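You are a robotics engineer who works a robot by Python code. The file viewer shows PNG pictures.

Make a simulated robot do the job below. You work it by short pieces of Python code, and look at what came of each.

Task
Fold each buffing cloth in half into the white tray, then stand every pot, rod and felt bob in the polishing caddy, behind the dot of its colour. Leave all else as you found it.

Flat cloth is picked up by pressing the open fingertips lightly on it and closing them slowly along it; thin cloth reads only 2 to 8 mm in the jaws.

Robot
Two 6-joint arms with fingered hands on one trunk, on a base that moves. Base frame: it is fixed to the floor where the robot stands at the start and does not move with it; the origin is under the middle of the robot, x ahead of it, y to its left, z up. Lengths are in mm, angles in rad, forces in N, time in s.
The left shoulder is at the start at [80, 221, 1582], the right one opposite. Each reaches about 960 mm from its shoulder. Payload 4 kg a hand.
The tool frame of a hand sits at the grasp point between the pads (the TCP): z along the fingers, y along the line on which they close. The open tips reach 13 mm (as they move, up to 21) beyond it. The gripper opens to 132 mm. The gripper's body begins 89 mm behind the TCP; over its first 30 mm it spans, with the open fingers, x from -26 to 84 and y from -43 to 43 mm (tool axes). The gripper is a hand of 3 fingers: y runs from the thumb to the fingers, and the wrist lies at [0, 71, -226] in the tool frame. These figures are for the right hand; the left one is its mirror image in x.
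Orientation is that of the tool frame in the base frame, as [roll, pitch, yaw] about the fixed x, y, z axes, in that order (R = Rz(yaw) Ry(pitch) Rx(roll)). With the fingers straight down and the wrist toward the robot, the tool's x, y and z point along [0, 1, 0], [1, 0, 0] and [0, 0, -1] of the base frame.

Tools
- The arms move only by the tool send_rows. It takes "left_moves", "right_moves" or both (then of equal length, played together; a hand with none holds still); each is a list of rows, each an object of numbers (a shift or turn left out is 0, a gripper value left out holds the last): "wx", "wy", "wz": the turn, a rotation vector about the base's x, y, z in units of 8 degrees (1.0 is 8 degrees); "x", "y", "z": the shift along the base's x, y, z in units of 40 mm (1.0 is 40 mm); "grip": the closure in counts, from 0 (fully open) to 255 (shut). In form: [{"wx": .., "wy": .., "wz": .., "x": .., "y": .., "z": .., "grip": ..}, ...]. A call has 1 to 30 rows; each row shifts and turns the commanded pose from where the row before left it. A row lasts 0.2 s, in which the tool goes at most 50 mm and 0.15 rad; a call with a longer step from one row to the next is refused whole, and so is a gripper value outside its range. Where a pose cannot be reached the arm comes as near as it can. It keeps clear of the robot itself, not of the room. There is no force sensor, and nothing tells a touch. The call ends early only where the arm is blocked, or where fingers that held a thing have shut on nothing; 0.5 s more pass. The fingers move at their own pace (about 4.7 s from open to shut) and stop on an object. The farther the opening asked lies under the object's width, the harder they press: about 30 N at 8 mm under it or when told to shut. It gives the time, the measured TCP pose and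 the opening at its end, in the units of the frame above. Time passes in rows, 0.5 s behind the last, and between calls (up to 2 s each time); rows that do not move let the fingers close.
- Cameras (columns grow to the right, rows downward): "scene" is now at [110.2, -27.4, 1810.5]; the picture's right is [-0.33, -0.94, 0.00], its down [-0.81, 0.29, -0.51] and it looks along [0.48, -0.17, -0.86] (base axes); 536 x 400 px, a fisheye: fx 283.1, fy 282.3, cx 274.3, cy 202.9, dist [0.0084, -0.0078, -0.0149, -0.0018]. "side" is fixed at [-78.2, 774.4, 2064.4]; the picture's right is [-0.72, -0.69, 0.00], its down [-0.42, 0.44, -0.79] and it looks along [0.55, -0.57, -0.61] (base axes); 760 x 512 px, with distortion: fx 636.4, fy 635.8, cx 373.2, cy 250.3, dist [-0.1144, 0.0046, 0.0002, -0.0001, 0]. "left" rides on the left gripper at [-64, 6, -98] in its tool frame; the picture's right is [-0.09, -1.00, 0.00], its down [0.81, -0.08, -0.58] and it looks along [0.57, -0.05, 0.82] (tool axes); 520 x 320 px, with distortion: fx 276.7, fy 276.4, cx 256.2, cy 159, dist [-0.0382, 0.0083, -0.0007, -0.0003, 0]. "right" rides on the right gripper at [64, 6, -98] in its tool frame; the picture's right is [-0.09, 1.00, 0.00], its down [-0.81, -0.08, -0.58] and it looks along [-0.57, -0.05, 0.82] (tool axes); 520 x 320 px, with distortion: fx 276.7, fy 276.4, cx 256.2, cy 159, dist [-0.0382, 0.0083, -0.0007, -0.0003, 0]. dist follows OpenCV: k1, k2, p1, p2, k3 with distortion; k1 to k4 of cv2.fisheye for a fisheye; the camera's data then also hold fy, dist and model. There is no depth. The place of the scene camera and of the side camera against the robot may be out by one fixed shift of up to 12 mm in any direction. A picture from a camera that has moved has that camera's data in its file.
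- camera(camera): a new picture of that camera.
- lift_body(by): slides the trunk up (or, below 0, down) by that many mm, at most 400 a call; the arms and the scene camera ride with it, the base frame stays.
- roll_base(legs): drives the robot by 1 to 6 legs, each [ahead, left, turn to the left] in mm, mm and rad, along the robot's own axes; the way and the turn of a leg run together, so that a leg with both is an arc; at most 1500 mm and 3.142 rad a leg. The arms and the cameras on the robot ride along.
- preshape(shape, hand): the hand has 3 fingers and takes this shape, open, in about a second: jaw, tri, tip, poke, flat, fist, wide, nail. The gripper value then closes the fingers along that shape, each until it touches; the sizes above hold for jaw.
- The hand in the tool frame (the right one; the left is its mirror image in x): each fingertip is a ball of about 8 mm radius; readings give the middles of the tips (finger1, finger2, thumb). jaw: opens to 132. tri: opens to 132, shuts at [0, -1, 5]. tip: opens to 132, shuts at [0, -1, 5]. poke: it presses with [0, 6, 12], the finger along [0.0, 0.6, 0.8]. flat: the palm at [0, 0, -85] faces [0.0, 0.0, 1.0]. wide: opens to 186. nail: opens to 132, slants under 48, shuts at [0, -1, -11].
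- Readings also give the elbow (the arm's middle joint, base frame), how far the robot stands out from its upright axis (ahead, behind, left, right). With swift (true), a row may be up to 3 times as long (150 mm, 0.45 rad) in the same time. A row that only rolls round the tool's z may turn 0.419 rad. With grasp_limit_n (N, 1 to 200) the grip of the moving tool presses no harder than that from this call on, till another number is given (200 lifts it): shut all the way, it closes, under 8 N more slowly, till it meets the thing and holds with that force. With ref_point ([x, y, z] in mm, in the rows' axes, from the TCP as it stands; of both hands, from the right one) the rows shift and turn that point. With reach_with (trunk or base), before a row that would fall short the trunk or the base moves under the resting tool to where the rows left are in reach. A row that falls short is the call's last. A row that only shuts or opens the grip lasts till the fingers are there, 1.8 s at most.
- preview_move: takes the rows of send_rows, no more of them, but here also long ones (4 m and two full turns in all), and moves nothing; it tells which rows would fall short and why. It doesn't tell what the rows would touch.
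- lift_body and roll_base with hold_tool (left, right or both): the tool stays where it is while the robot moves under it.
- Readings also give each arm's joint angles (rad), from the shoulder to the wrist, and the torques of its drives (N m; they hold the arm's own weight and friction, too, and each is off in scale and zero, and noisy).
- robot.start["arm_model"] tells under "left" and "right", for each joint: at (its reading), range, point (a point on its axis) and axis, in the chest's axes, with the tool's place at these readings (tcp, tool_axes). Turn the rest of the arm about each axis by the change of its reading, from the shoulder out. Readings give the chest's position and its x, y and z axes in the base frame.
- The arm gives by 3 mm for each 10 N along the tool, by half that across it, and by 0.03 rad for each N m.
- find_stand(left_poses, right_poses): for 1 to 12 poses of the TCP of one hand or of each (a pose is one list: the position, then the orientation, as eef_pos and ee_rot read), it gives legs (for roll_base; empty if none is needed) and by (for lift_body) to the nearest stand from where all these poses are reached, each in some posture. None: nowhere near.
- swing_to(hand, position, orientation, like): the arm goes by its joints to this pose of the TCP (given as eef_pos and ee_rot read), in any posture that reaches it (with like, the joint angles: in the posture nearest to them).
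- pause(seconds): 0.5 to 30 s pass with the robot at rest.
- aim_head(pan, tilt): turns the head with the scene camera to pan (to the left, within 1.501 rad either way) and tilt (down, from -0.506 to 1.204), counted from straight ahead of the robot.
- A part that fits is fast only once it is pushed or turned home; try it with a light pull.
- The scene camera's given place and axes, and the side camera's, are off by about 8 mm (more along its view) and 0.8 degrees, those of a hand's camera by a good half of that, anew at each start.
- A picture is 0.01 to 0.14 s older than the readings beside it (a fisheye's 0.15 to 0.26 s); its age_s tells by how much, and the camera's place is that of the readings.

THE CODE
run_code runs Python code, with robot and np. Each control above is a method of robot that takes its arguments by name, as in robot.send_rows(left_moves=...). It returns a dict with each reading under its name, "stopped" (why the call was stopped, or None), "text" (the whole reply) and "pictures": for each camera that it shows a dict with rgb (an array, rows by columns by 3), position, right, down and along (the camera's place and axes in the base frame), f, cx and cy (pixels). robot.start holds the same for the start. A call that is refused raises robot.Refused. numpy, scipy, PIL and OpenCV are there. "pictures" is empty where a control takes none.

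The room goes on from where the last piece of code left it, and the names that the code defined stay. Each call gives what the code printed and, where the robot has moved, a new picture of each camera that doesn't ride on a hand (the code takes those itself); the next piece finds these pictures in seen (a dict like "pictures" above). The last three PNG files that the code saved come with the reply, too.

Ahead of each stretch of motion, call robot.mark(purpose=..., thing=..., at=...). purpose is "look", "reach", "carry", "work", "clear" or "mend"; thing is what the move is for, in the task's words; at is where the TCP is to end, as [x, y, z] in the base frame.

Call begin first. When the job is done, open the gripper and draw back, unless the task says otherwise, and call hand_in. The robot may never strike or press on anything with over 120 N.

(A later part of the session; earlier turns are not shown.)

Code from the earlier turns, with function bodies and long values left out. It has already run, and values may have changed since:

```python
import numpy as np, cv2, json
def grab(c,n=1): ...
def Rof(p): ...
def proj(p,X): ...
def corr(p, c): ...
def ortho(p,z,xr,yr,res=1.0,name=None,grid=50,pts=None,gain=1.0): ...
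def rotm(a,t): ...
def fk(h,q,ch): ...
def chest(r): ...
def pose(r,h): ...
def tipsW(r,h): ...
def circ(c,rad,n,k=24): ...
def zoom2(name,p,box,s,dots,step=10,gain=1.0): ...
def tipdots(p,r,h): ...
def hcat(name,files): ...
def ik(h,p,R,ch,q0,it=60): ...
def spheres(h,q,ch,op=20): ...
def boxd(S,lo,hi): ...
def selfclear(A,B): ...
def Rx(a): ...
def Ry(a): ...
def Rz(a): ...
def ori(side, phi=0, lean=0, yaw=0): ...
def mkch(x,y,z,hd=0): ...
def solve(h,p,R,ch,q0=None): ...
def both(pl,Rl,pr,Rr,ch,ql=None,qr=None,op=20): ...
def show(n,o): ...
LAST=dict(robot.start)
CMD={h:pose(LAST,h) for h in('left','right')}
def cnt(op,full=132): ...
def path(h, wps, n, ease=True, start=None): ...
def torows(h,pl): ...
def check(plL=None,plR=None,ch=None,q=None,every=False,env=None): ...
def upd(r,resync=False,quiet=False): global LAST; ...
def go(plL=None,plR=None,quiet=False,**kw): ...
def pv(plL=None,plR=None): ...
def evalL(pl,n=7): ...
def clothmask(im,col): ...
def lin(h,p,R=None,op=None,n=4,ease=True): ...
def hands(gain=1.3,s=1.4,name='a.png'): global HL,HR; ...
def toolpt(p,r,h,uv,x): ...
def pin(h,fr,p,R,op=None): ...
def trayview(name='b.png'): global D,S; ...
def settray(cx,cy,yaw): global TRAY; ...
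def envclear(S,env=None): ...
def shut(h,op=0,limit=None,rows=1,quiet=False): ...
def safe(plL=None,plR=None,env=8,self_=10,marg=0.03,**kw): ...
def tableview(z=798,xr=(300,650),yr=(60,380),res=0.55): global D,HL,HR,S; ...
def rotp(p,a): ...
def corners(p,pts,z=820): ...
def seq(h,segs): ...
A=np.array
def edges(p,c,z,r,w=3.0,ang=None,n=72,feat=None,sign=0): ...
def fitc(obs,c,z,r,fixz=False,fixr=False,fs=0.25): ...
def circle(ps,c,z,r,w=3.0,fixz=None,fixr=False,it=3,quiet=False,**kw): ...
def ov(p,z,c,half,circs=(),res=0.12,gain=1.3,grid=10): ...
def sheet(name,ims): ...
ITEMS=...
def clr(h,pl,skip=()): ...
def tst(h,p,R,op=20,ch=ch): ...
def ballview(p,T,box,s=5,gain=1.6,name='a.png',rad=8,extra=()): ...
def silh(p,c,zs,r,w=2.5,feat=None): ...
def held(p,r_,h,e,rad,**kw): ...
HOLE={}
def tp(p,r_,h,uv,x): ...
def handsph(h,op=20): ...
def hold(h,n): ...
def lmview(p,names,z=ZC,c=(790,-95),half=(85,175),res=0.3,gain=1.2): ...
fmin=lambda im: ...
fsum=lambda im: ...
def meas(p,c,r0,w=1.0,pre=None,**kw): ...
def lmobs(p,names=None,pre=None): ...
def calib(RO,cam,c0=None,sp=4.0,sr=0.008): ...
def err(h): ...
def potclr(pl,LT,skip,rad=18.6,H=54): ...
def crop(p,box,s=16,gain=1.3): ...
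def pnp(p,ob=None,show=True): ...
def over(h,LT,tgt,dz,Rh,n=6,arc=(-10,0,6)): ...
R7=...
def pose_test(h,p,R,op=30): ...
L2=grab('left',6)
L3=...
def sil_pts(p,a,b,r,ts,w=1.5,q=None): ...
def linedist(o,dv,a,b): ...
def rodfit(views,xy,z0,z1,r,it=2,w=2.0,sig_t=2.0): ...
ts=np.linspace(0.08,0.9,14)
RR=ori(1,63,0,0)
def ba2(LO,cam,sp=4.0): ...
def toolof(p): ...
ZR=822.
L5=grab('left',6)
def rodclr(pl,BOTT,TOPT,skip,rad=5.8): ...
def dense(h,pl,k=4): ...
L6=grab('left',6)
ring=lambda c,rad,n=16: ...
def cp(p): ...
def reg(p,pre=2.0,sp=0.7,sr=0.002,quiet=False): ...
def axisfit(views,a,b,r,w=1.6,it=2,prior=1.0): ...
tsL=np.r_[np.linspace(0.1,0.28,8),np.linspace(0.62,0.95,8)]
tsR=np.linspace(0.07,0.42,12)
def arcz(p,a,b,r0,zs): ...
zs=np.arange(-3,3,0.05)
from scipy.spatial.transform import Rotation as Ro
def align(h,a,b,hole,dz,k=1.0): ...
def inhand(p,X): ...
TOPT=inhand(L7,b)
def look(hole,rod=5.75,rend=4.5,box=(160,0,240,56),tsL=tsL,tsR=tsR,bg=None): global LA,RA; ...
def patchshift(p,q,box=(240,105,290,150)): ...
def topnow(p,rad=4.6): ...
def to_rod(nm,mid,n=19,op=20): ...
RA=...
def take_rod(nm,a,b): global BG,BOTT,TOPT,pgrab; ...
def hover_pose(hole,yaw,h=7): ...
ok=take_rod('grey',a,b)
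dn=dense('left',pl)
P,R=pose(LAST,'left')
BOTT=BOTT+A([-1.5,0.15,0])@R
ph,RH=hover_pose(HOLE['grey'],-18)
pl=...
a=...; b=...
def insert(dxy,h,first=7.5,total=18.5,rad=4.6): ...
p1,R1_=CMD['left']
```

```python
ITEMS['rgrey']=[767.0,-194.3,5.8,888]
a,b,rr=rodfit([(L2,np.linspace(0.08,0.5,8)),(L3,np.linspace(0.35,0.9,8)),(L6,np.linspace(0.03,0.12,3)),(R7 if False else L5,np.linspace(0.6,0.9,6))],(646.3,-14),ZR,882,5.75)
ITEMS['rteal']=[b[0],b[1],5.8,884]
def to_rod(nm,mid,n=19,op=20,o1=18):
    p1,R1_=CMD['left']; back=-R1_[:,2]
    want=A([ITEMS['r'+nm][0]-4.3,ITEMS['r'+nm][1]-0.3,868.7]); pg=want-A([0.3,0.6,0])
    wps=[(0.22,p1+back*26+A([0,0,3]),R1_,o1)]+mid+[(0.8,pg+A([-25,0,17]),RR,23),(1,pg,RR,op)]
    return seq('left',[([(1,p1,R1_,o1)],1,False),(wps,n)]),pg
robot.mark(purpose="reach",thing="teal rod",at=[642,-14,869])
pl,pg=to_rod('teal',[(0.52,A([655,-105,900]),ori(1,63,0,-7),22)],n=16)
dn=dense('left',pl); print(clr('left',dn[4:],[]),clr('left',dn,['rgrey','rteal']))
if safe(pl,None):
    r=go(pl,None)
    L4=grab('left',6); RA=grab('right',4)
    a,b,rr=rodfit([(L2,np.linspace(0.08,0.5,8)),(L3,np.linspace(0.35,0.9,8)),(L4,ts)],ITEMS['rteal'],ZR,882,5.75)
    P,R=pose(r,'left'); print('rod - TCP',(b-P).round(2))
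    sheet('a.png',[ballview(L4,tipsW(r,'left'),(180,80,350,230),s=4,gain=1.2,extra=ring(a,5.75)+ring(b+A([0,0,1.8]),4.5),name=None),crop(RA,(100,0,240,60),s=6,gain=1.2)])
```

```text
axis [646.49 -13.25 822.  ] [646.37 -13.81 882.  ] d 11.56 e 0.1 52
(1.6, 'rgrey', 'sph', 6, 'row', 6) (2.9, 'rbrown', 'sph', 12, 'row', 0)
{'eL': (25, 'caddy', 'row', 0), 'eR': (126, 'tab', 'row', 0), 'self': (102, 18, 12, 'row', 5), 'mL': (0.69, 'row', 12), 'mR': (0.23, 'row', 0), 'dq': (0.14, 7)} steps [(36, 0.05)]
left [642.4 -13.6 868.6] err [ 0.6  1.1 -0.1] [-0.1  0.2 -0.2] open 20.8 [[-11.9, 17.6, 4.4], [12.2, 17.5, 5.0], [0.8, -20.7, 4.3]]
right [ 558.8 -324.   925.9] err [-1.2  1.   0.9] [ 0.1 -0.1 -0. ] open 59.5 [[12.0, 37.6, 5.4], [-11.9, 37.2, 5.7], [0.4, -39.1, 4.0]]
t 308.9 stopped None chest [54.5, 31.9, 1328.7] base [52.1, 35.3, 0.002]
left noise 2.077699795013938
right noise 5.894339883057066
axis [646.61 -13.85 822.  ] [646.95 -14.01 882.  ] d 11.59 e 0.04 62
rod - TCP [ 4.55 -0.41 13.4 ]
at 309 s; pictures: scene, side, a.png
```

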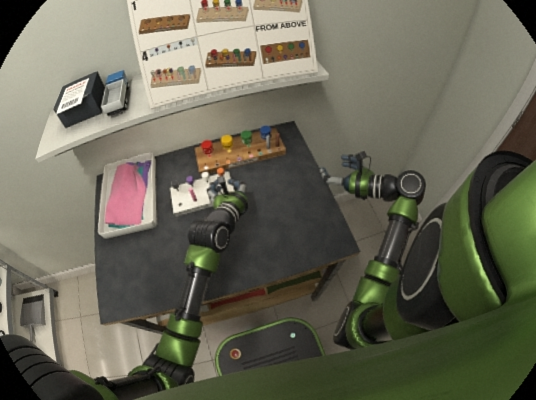

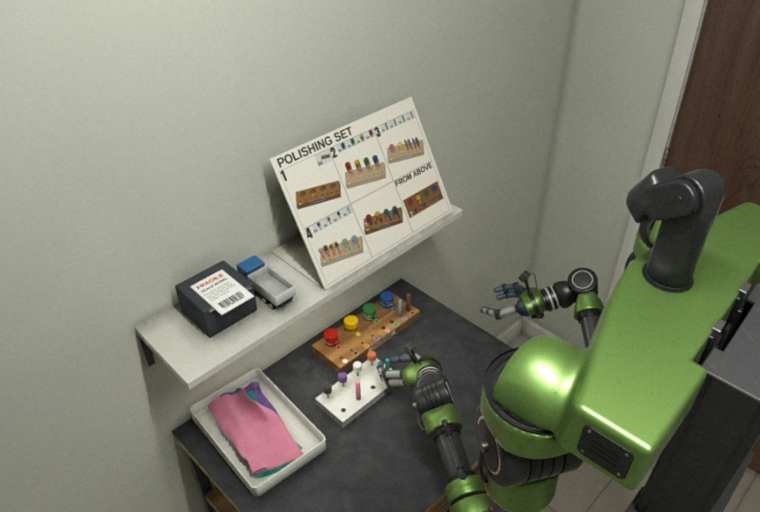

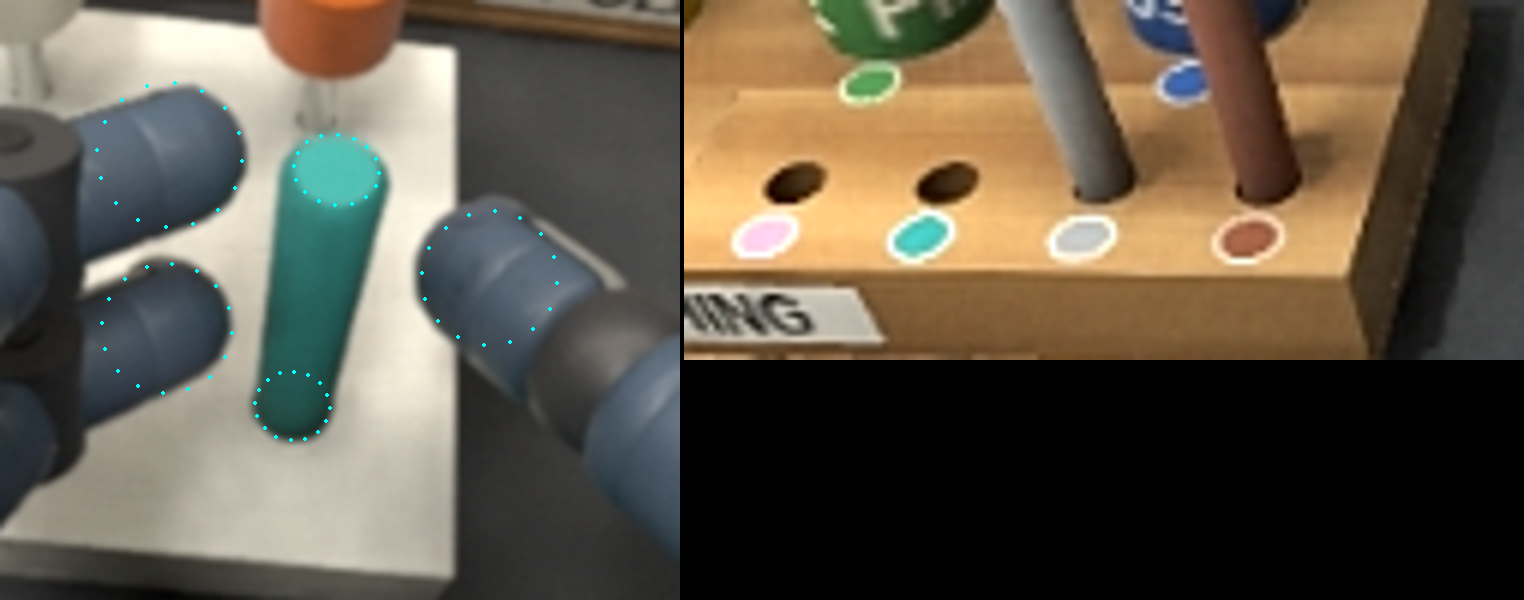

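```python
def take_rod(nm,a,b):
    global BG,BOTT,TOPT,pgrab
    P,R=pose(LAST,'left'); dy=np.clip((b-P)[1]-0.25,-1,1)
    pg=CMD['left'][0]+A([0,dy,0]); pgrab=pg
    r=go([(pg,RR,13),(pg,RR,0)],None,grasp_limit_n=10,quiet=True)
    P,R=pose(r,'left'); L5=grab('left',4)
    tc,_=circle(L5,b,883.8,4.6,w=1.6,it=3,fixr=True); print('opening',r['left_opening'],'top moved',(tc-b)[:2].round(2))
    if not 7.5<r['left_opening']<13 or np.linalg.norm((tc-b)[:2])>2.5: return False
    TOPT=(tc-P)@R; BOTT=(A([a[0],a[1],803.8])+(a-tc)*[0.3,0.3,0]+A([1.0,0,0])-P)@R
    robot.mark(purpose="carry",thing=nm+" rod",at=(HOLE[nm]+A([-4,1,47])).round(0).tolist())
    r=go(seq('left',[([(1,pg+A([0,0,28]),RR,0)],4)]),None)
    BG=grab('left',6); P,R=pose(r,'left'); t_=P+R@TOPT; b_=P+R@BOTT
    tc,_=circle(BG,t_,t_[2],4.6,w=1.2,it=2,fixr=True)
    a2,b2=axisfit([(BG,tsL)],b_,tc,5.75,prior=0.15)
    o=A(cp(BG)['position']); dv=(a2-o)*[1,1,0]; dv/=np.linalg.norm(dv); a2=a2-dv*((a2-b_)@dv)
    print('vs guess',(a2-b_).round(2),(b2-t_).round(2),'end',arcz(BG,a2,b2,4.5,np.arange(-5,5,0.1)))
    BOTT=(a2-P)@R; TOPT=(b2-P)@R
    ballview(BG,[],(200,90,310,230),s=6,gain=1.2,extra=ring(a2,4.5)+ring(b2,4.5),name='b.png')
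    return True
ok=take_rod('teal',a,b); print(ok,BOTT.round(2),TOPT.round(2))
if ok:
    ph,RH=hover_pose(HOLE['teal'],-18); ph=ph+A([0.6,0,0])
    pl=seq('left',[([(0.25,pgrab+A([14,-30,42]),ori(1,63,0,-2),0),(0.8,ph+A([-20,26,12]),ori(1,62,0,-15),0),(1,ph,RH,0)],11)])
    dn=dense('left',pl); c1=clr('left',dn,['rteal']); c2=rodclr(dn,BOTT,TOPT,['rteal']); print(c1,c2)
    if c1[0]>6 and c2[0]>5 and safe(pl,None):
        r=go(pl,None)
        a,b,ak,bk=look(HOLE['teal'],bg=BG)
        print('end',arcz(RA,a,b,4.5,zs),arcz(LA,a,b,4.5,np.arange(-5,5,0.1)))
```

```text
left noise 4.506276101945381
circle [646.54 -15.05 883.8 ] d 9.2 e 0.1 0.85 72
opening 10.5 top moved [-0.41 -1.04]
left [642.4 -14.7 896.1] err [ 0.6  0.7 -0.6] [-0.1  0.3 -0.2] open 10.5 [[-12.8, 10.8, 4.8], [11.2, 11.6, 4.9], [-0.7, -11.4, 2.8]]
right [ 558.9 -324.   925.9] err [-1.1  1.   0.9] [ 0.1 -0.1 -0. ] open 59.5 [[12.0, 37.6, 5.4], [-11.9, 37.2, 5.7], [0.4, -39.1, 4.0]]
t 312.0 stopped None chest [54.5, 31.9, 1328.6] base [52.1, 35.2, 0.002]
left noise 2.9468075589557925
circle [646.35 -15.28 912.1 ] d 9.2 e 0.14 0.85 72
bottom [649.64 -15.94 832.1 ] top [646.35 -15.17 912.1 ] d [11.55] e 0.08 [32]
vs guess [-0.23 -1.79  0.  ] [-0.39  0.28  0.  ] end 2.899999999999972
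True [54.48 -0.83 34.  ] [-16.03  -0.49  -3.83]
(13.7, 'rgrey', 'sph', 12, 'row', 43) (6.5, 'caddy', 43)
{'eL': (49, 'caddy', 'row', 10), 'eR': (126, 'tab', 'row', 0), 'self': (141, 18, 12, 'row', 10), 'mL': (0.72, 'row', 0), 'mR': (0.24, 'row', 0), 'dq': (0.1, 6)} steps [(29, 0.047)]
left [ 764.8 -158.7  898.3] err [ 0.6  0.8 -0.3] [-0.  -0.   0.2] open 10.5 [[-12.2, 10.4, 4.2], [11.2, 11.6, 4.9], [-0.7, -11.4, 2.8]]
right [ 558.7 -324.2  925.9] err [-1.3  0.8  0.9] [ 0.1 -0.1 -0. ] open 59.5 [[12.0, 37.6, 5.4], [-11.9, 37.2, 5.7], [0.4, -39.1, 4.0]]
t 314.9 stopped None chest [55.3, 31.4, 1328.7] base [52.1, 35.3, 0.002]
left noise 2.6198559271849393
right noise 4.297796551179191
reg left ['hblack', 'dpink', 'dteal', 'dgrey'] [-0.31  0.43  0.24] [-0.03  0.02  0.13] rms px 0.08
reg right ['hblack', 'horange', 'hpurple', 'hpink', 'dpink', 'hteal', 'dgrey', 'dyellowW'] [-0.12  0.44 -0.28] [-0.05  0.    0.04] rms px 0.11
kinematic bottom - hole [0.36 1.15 6.93] top - hole [ 0.33  1.21 86.94]
bottom [ 770.37 -161.18  834.47] top [ 768.41 -160.16  914.48] d [11.5 11.7] e 0.08 [32, 18]
fit bottom - hole [2.38 0.1  6.93] top - hole [ 0.42  1.12 86.94]
end -2.200000000000003 -1.0000000000000142
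at 315 s; pictures: scene, side, b.png, a.png
```

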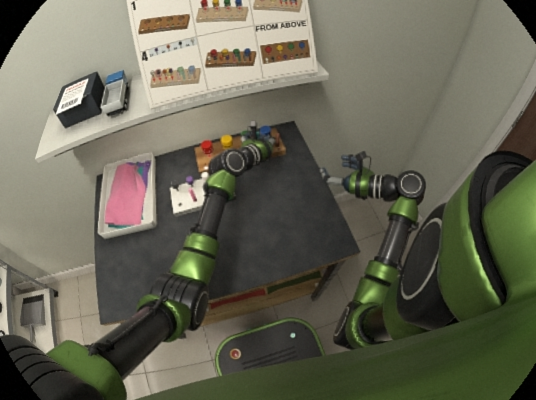

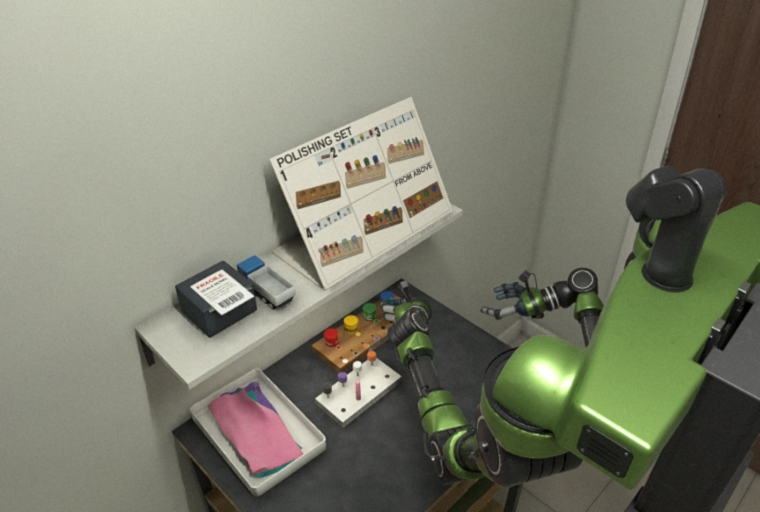

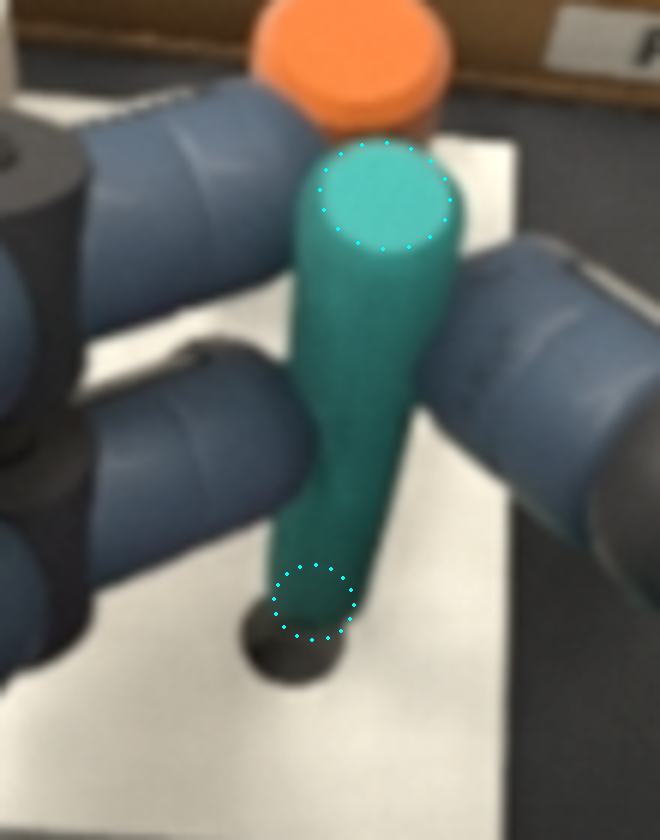

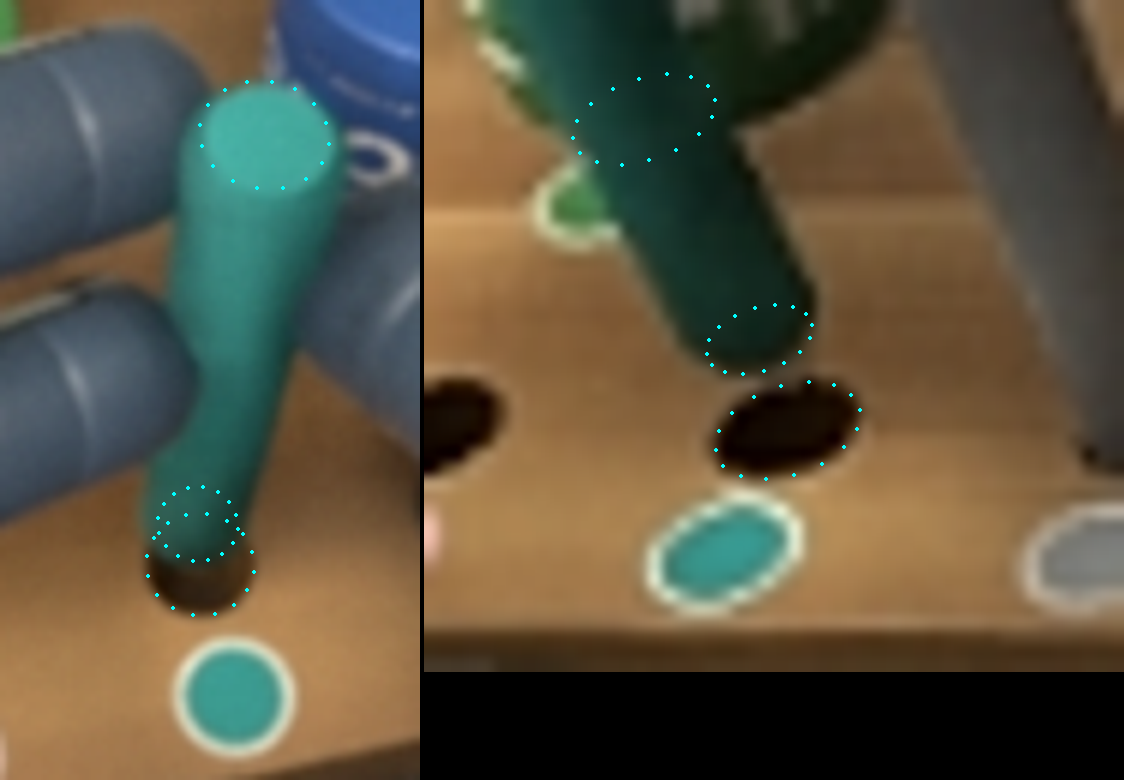

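```python
def insert2(a,b,hole,first=7.5,total=18.5,rad=4.6,above=2.5):
    global BOTT,TOPT
    BOTT=inhand(LA,a); TOPT=inhand(LA,b)
    t0=topnow(LA,rad); e0=err('left'); p1,R1_=align('left',a,b,hole,above)
    r=go(seq('left',[([(1,p1,R1_,0)],2,False),([(0.15,p1+A([0,0,-0.8]),R1_,0),(1,p1+A([0,0,-above-first]),R1_,0)],4,False)]),None,quiet=True)
    LB=grab('left',4); t1=topnow(LB,rad); e1=err('left'); print('top in hand',t0,t1,'err',e0.round(1),e1.round(1),r['left_joint torques'])
    if np.linalg.norm(t1-t0)>0.65 or e1[2]-e0[2]>1.2 or r['stopped']:
        RB=grab('right',4); sheet('a.png',[crop(LB,(200,90,310,230),s=6,gain=1.6),crop(RB,(0,0,240,60),s=4,gain=1.2)]); return False
    p1=CMD['left'][0]; back=np.clip(e0-e1,-0.8,0.8)*[0.7,0.7,0]
    r=go(seq('left',[([(1,p1+back+A([0,0,-(total-first)]),R1_,0)],3)]),None)
    LB=grab('left',4); RB=grab('right',4); t2=topnow(LB,rad); e2=err('left'); print('top in hand',t2,'err',e2.round(1),r['left_joint torques'])
    sheet('a.png',[crop(LB,(200,90,310,230),s=5,gain=1.6),crop(RB,(0,0,240,60),s=4,gain=1.2)])
    return np.linalg.norm(t2-t0)<1.0 and e2[2]-e0[2]<1.5
print(insert2(a+A([-0.15,0.1,0]),b,HOLE['teal']))
```

```text
tilt [ 0.66  1.3  -0.  ] move [-0.79 -0.93 -4.3 ]
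left noise 2.2414797267772637
top in hand [-0.36 -0.09] [-0.24 -0.15] err [ 0.6  0.8 -0.3] [ 1.2  0.5 -0.3] [-0.04, 23.58, -1.3, 8.47, 0.43, 0.58, -0.19]
left [ 764.2 -159.7  873.2] err [ 1.2  0.5 -0.1] [-0.1 -0.  -0.1] open 10.5 [[-12.2, 10.4, 4.2], [11.2, 11.6, 4.9], [-0.7, -11.4, 2.8]]
right [ 558.9 -324.3  925.8] err [-1.1  0.7  0.8] [ 0.2 -0.1  0. ] open 59.5 [[12.0, 37.6, 5.4], [-11.9, 37.2, 5.7], [0.4, -39.1, 4.0]]
t 317.5 stopped None chest [55.4, 31.3, 1328.7] base [52.1, 35.3, 0.002]
left noise 2.2313455122632075
right noise 3.696467702275321
top in hand [-0.34  0.06] err [ 1.2  0.5 -0.1] [-1.27, 22.99, -0.41, 8.62, 0.4, 0.56, -0.18]
True
at 318 s; pictures: scene, side, a.png
```

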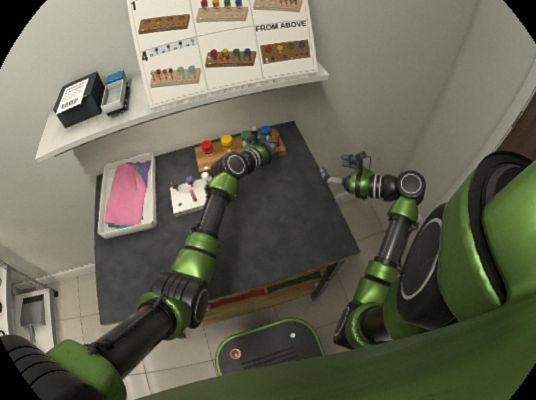

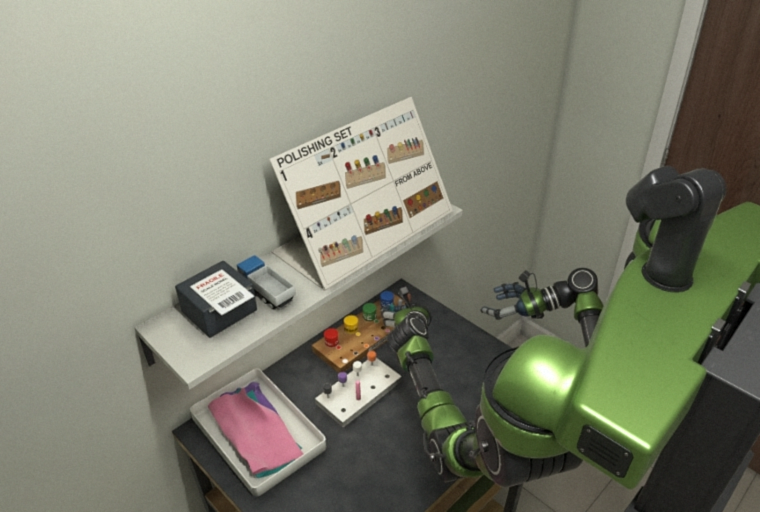

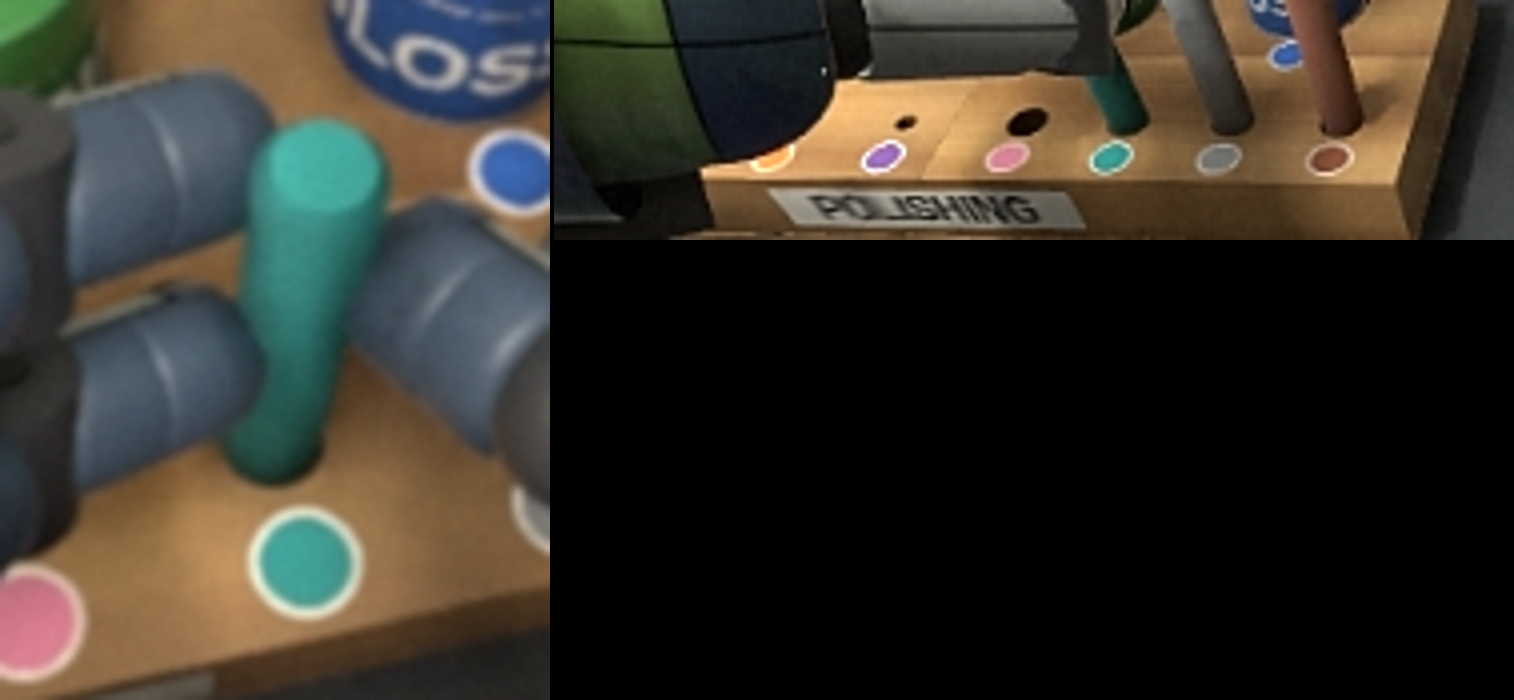

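```python
ITEMS['rteal']=[768.0,-161.3,5.8,888]
robot.mark(purpose="reach",thing="pink rod",at=[645,85,869])
pl,pg=to_rod('pink',[(0.42,A([680,-85,905]),ori(1,63,0,-9),22),(0.62,A([625,20,903]),ori(1,63,0,-2),23)],n=18)
dn=dense('left',pl); print(clr('left',dn[4:],[]),clr('left',dn,['rpink','rteal','rgrey']))
if safe(pl,None):
    r=go(pl,None)
    L4=grab('left',6); RA=grab('right',4)
    a,b,rr=rodfit([(L2,ts),(L4,ts)],ITEMS['rpink'],ZR,882,5.75)
    P,R=pose(r,'left'); print('rod - TCP',(b-P).round(2))
    sheet('a.png',[ballview(L4,tipsW(r,'left'),(180,80,350,230),s=4,gain=1.2,extra=ring(a,5.75)+ring(b+A([0,0,1.8]),4.5),name=None),crop(RA,(100,0,240,60),s=6,gain=1.2)])
    LP=L4
```

```text
(1.9, 'rteal', 'sph', 6, 'row', 9) (29.1, 'pgreen', 'sph', 6, 'row', 0)
{'eL': (24, 'caddy', 'row', 0), 'eR': (126, 'tab', 'row', 0), 'self': (133, 18, 12, 'row', 5), 'mL': (0.58, 'row', 12), 'mR': (0.23, 'row', 0), 'dq': (0.15, 7)} steps [(45, 0.054)]
left [645.5  85.8 868.3] err [ 0.7  0.9 -0.4] [-0.3 -0.   0. ] open 21.0 [[-11.5, 19.3, 5.6], [11.6, 19.2, 5.2], [-0.4, -19.8, 3.4]]
right [ 559.  -323.9  925.9] err [-1.   1.1  0.9] [ 0.1 -0.1 -0. ] open 59.5 [[12.0, 37.6, 5.4], [-11.9, 37.2, 5.7], [0.4, -39.1, 4.0]]
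t 322.4 stopped None chest [54.6, 32.1, 1328.7] base [52.1, 35.3, 0.002]
left noise 2.9717470216018653
right noise 3.7656634075566733
axis [649.21  86.11 822.  ] [649.22  86.02 882.  ] d 11.62 e 0.03 58
rod - TCP [ 3.72  0.22 13.7 ]
at 322 s; pictures: scene, side, a.png
```

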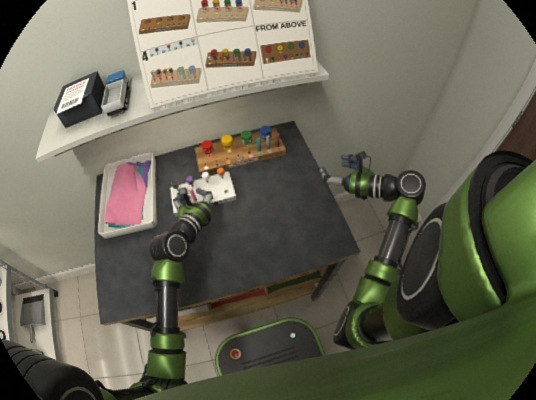

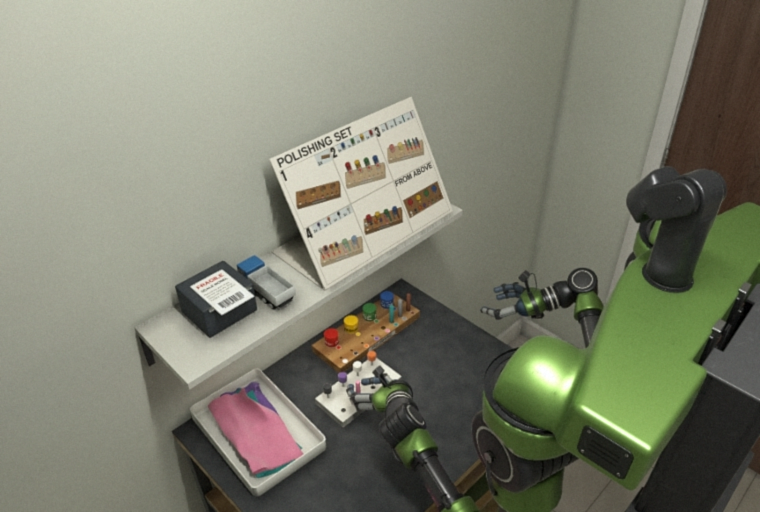

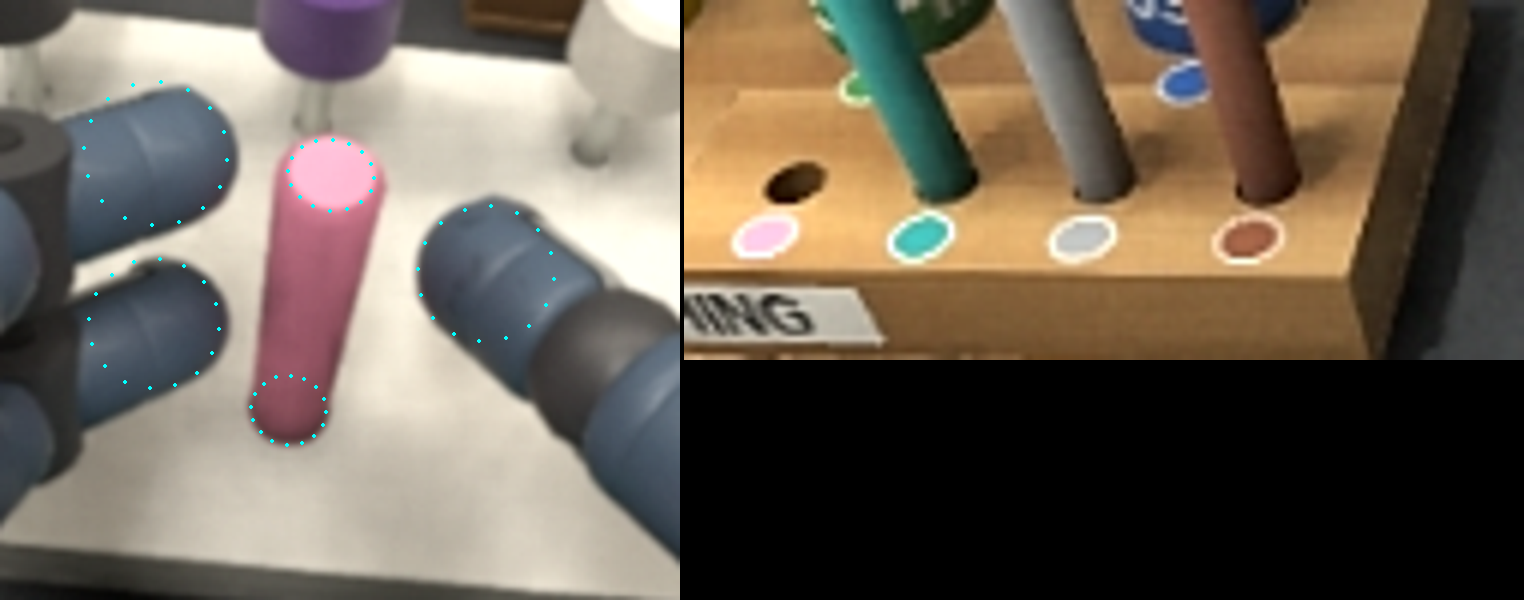

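```python
ok=take_rod('pink',a,b); print(ok,BOTT.round(2),TOPT.round(2))
if ok:
    ph,RH=hover_pose(HOLE['pink'],-18)
    pl=seq('left',[([(0.2,pgrab+A([8,-35,42]),RR,0),(0.5,A([668,-35,912]),ori(1,63,0,-6),0),(0.85,ph+A([-22,20,11]),ori(1,62,0,-16),0),(1,ph,RH,0)],13)])
    dn=dense('left',pl); c1=clr('left',dn,['rpink']); c2=rodclr(dn,BOTT,TOPT,['rpink']); print(c1,c2)
    if c1[0]>6 and c2[0]>5 and safe(pl,None):
        r=go(pl,None)
        a,b,ak,bk=look(HOLE['pink'],bg=BG)
        print('end',arcz(RA,a,b,4.5,zs),arcz(LA,a,b,4.5,np.arange(-5,5,0.1)))
```

```text
left noise 2.092567720735753
circle [650.44  86.88 883.8 ] d 9.2 e 0.01 1.0 72
opening 7.2 top moved [1.22 0.87]
False [53.5  -1.16 35.82] [-16.08  -0.55  -3.73]
at 324 s; pictures: scene, side
```

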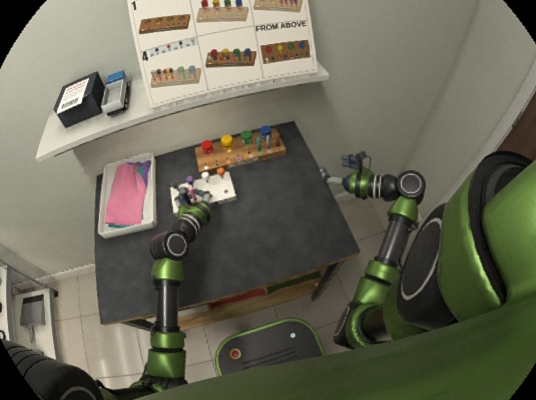

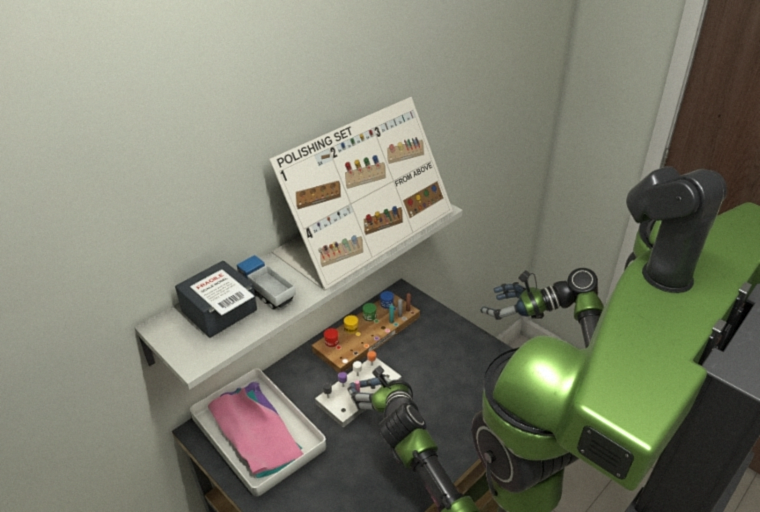

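```python
L5=grab('left',6); r=LAST; print(r['left_fingertips'],pose(r,'left')[0])
ballview(L5,tipsW(r,'left'),(180,80,350,230),s=6,gain=1.2,extra=ring(a,5.75)+ring(b+A([0,0,1.8]),4.5))
```

```text
left noise 2.0902274180374447
[[-11.8, 12.6, 5.8], [11.9, 12.8, 4.8], [-0.1, -11.4, 3.3]] [645.3  86.  868. ]
at 324 s; pictures: a.png
```

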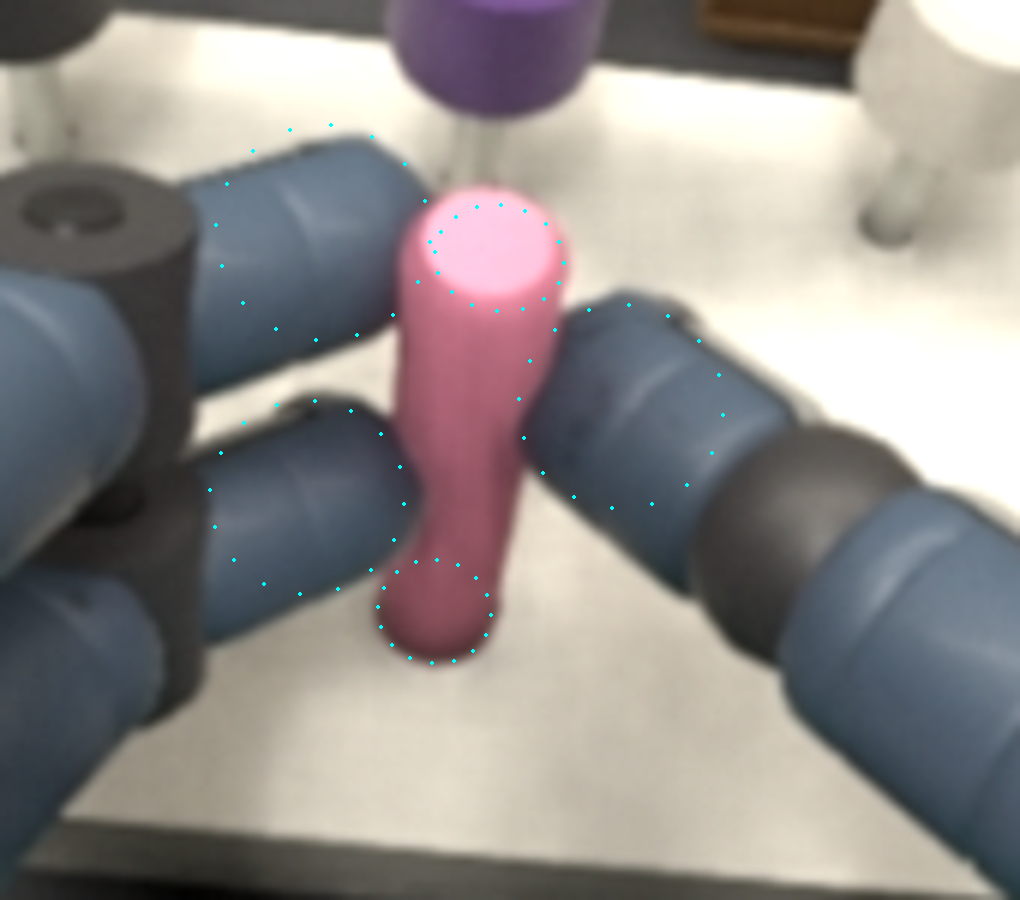

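```python
def lift_rod(nm,a,b):
    global BG,BOTT,TOPT
    pg=pgrab; P,R=pose(LAST,'left'); L5=grab('left',4)
    tc,_=circle(L5,b,883.8,4.6,w=1.6,it=3,fixr=True)
    TOPT=(tc-P)@R; BOTT=(A([a[0],a[1],803.8])+(a-tc)*[0.3,0.3,0]+A([1.3,0,0])-P)@R
    robot.mark(purpose="carry",thing=nm+" rod",at=(HOLE[nm]+A([-4,1,47])).round(0).tolist())
    r=go(seq('left',[([(1,pg+A([0,0,28]),RR,0)],4)]),None)
    BG=grab('left',6); P,R=pose(r,'left'); t_=P+R@TOPT; b_=P+R@BOTT
    tc,_=circle(BG,t_,t_[2],4.6,w=1.2,it=2,fixr=True)
    a2,b2=axisfit([(BG,tsL)],b_,tc,5.75,prior=0.15)
    o=A(cp(BG)['position']); dv=(a2-o)*[1,1,0]; dv/=np.linalg.norm(dv); a2=a2-dv*((a2-b_)@dv)
    print('vs guess',(a2-b_).round(2),(b2-t_).round(2),'end',arcz(BG,a2,b2,4.5,np.arange(-5,5,0.1)))
    BOTT=(a2-P)@R; TOPT=(b2-P)@R
    ballview(BG,[],(200,90,310,230),s=6,gain=1.2,extra=ring(a2,4.5)+ring(b2,4.5),name='b.png')
    return np.linalg.norm(b2-t_)<1.5
ok=lift_rod('pink',a,b); print(ok,BOTT.round(2),TOPT.round(2))
if ok:
    ph,RH=hover_pose(HOLE['pink'],-18)
    pl=seq('left',[([(0.2,pgrab+A([8,-35,42]),RR,0),(0.5,A([668,-35,912]),ori(1,63,0,-6),0),(0.85,ph+A([-22,20,11]),ori(1,62,0,-16),0),(1,ph,RH,0)],13)])
    dn=dense('left',pl); c1=clr('left',dn,['rpink']); c2=rodclr(dn,BOTT,TOPT,['rpink']); print(c1,c2)
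    if c1[0]>6 and c2[0]>5 and safe(pl,None):
        r=go(pl,None)
        a,b,ak,bk=look(HOLE['pink'],bg=BG)
        print('end',arcz(RA,a,b,4.5,zs),arcz(LA,a,b,4.5,np.arange(-5,5,0.1)))
```

```text
left noise 4.448359467637212
circle [650.44  86.87 883.8 ] d 9.2 e 0.01 1.0 72
left [645.2  85.7 896. ] err [ 0.4  0.9 -0.7] [-0.3  0.1 -0.1] open 7.5 [[-11.8, 12.6, 5.8], [12.3, 11.9, 5.7], [-0.1, -11.4, 3.3]]
right [ 558.8 -323.8  926. ] err [-1.2  1.2  1. ] [ 0.1 -0.1 -0. ] open 59.5 [[12.0, 37.6, 5.4], [-11.9, 37.2, 5.7], [0.4, -39.1, 4.0]]
t 325.7 stopped None chest [54.4, 32.1, 1328.7] base [52.1, 35.2, 0.002]
left noise 2.0919432931197615
circle [649.72  87.04 911.8 ] d 9.2 e 0.07 0.96 72
bottom [653.31  83.71 831.8 ] top [649.71  86.97 911.8 ] d [11.93] e 0.05 [32]
vs guess [-0.18 -1.27  0.  ] [-0.64  0.38  0.  ] end 3.199999999999971
True [55.04 -1.17 33.39] [-16.12   1.19  -3.19]
(12.9, 'rteal', 'sph', 12, 'row', 51) (6.5, 'caddy', 51)
{'eL': (50, 'caddy', 'row', 12), 'eR': (126, 'tab', 'row', 0), 'self': (166, 18, 12, 'row', 12), 'mL': (0.61, 'row', 0), 'mR': (0.24, 'row', 0), 'dq': (0.1, 8)} steps [(30, 0.047)]
left [ 764.5 -127.1  897.7] err [ 0.6  0.4 -1.1] [ 0.1  0.2 -0.1] open 7.0 [[-12.0, 12.0, 5.3], [12.2, 11.1, 5.7], [1.1, -10.7, 3.8]]
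right [ 558.9 -324.3  925.8] err [-1.1  0.7  0.8] [ 0.2 -0.1  0. ] open 59.5 [[12.0, 37.6, 5.4], [-11.9, 37.2, 5.7], [0.4, -39.1, 4.0]]
t 328.8 stopped None chest [55.4, 31.4, 1328.6] base [52.1, 35.3, 0.002]
left noise 2.331292944991809
right noise 4.553977957335748
reg left ['hwhite', 'hblack', 'dpurple', 'hpink', 'dpink', 'dteal', 'dredW', 'dblueW'] [-0.22  0.4  -0.08] [-0.03  0.04  0.12] rms px 0.18
reg right ['hwhite', 'hblack', 'horange', 'dorange', 'hpurple', 'hpink', 'dpink', 'hteal', 'dgrey', 'dbrown', 'dyellowW'] [-0.05  0.86 -0.4 ] [-0.06  0.02  0.13] rms px 0.16
kinematic bottom - hole [-0.37  0.85  5.85] top - hole [-0.14  0.76 85.89]
bottom [ 770.7  -128.7   833.38] top [ 769.13 -127.65  913.43] d [11.81 11.46] e 0.07 [32, 20]
fit bottom - hole [ 1.7  -0.51  5.85] top - hole [ 0.12  0.55 85.89]
end -0.45000000000000906 3.49999999999997
at 329 s; pictures: scene, side, b.png, a.png
```

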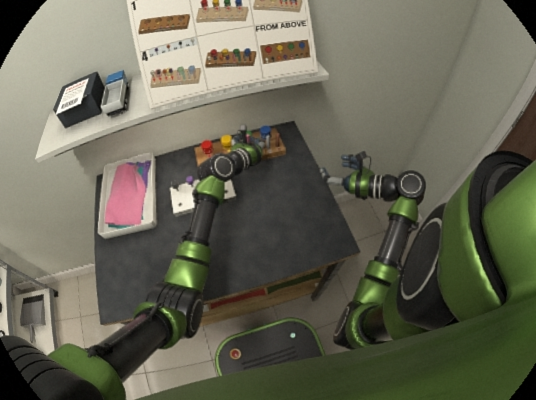

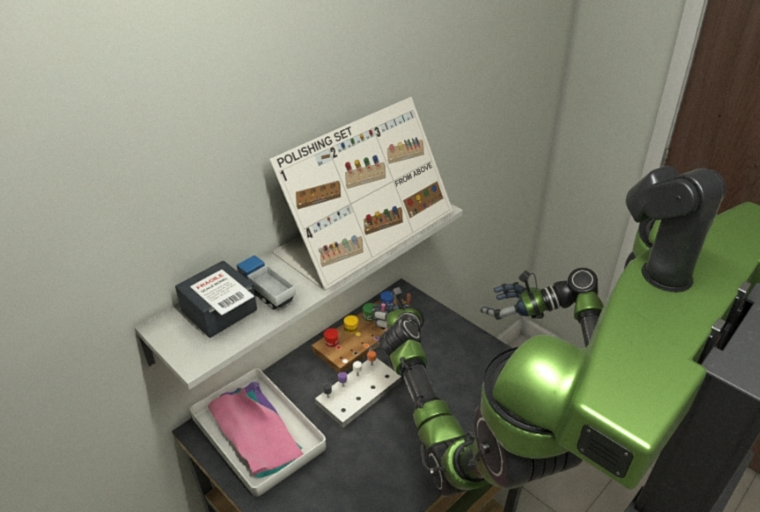

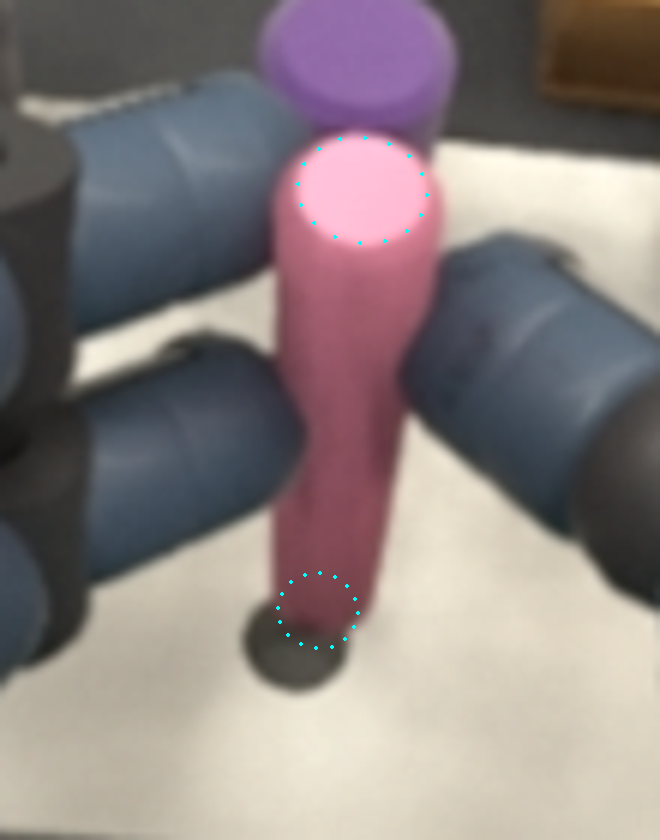

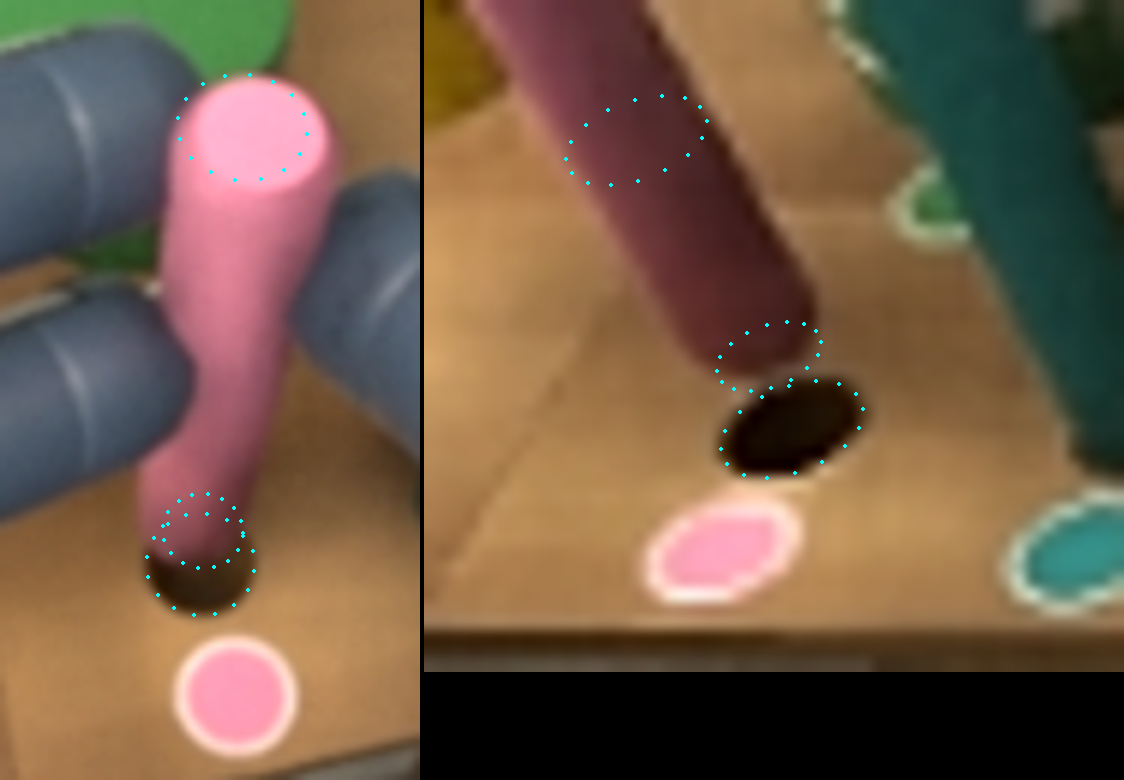

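```python
tc,tr=circle(LA,b+A([0,-1,0]),b[2]+0.8,4.7,w=1.6,it=3)
a0=a+A([0.8,1.2,0.8])
a,b=axisfit([(LA,tsL),(RA,tsR)],a0,tc,5.75,prior=0.4,w=2.0,it=3)
print('bottom - hole',(a-HOLE['pink']).round(2),'top - hole',(b-HOLE['pink']).round(2),'end',arcz(RA,a,b,4.5,zs),arcz(LA,a,b,4.5,np.arange(-5,5,0.1)))
def show2(a,b,hole,rod=5.75,rend=4.5,rtop=4.5):
    uv=np.asarray(proj(cp(RA),hole[None])).reshape(2); u,v=int(uv[0]),int(uv[1])
    i1=ballview(LA,[],(220,100,290,230),s=7,gain=1.4,extra=ring(a,rend)+ring(b,rtop)+ring(a+(b-a)*0.03,rod)+ring(hole,rod+0.5),name=None)
    i2=ballview(RA,[],(max(u-25,0),0,u+25,v+18),s=14,gain=1.2,extra=ring(a,rend)+ring(a+(b-a)*0.25,rod)+ring(hole,rod+0.5),name=None)
    sheet('a.png',[i1,i2])
show2(a,b,HOLE['pink'])
```

```text
circle [ 767.78 -128.24  914.23] d 9.44 e 0.09 0.9 72
bottom [ 772.4  -127.87  834.18] top [ 768.77 -128.84  914.23] d [11.93 11.32] e 0.14 [32, 18]
bottom - hole [3.39 0.33 6.65] top - hole [-0.24 -0.65 86.69] end -2.150000000000003 0.29999999999998117
at 329 s; pictures: a.png
```

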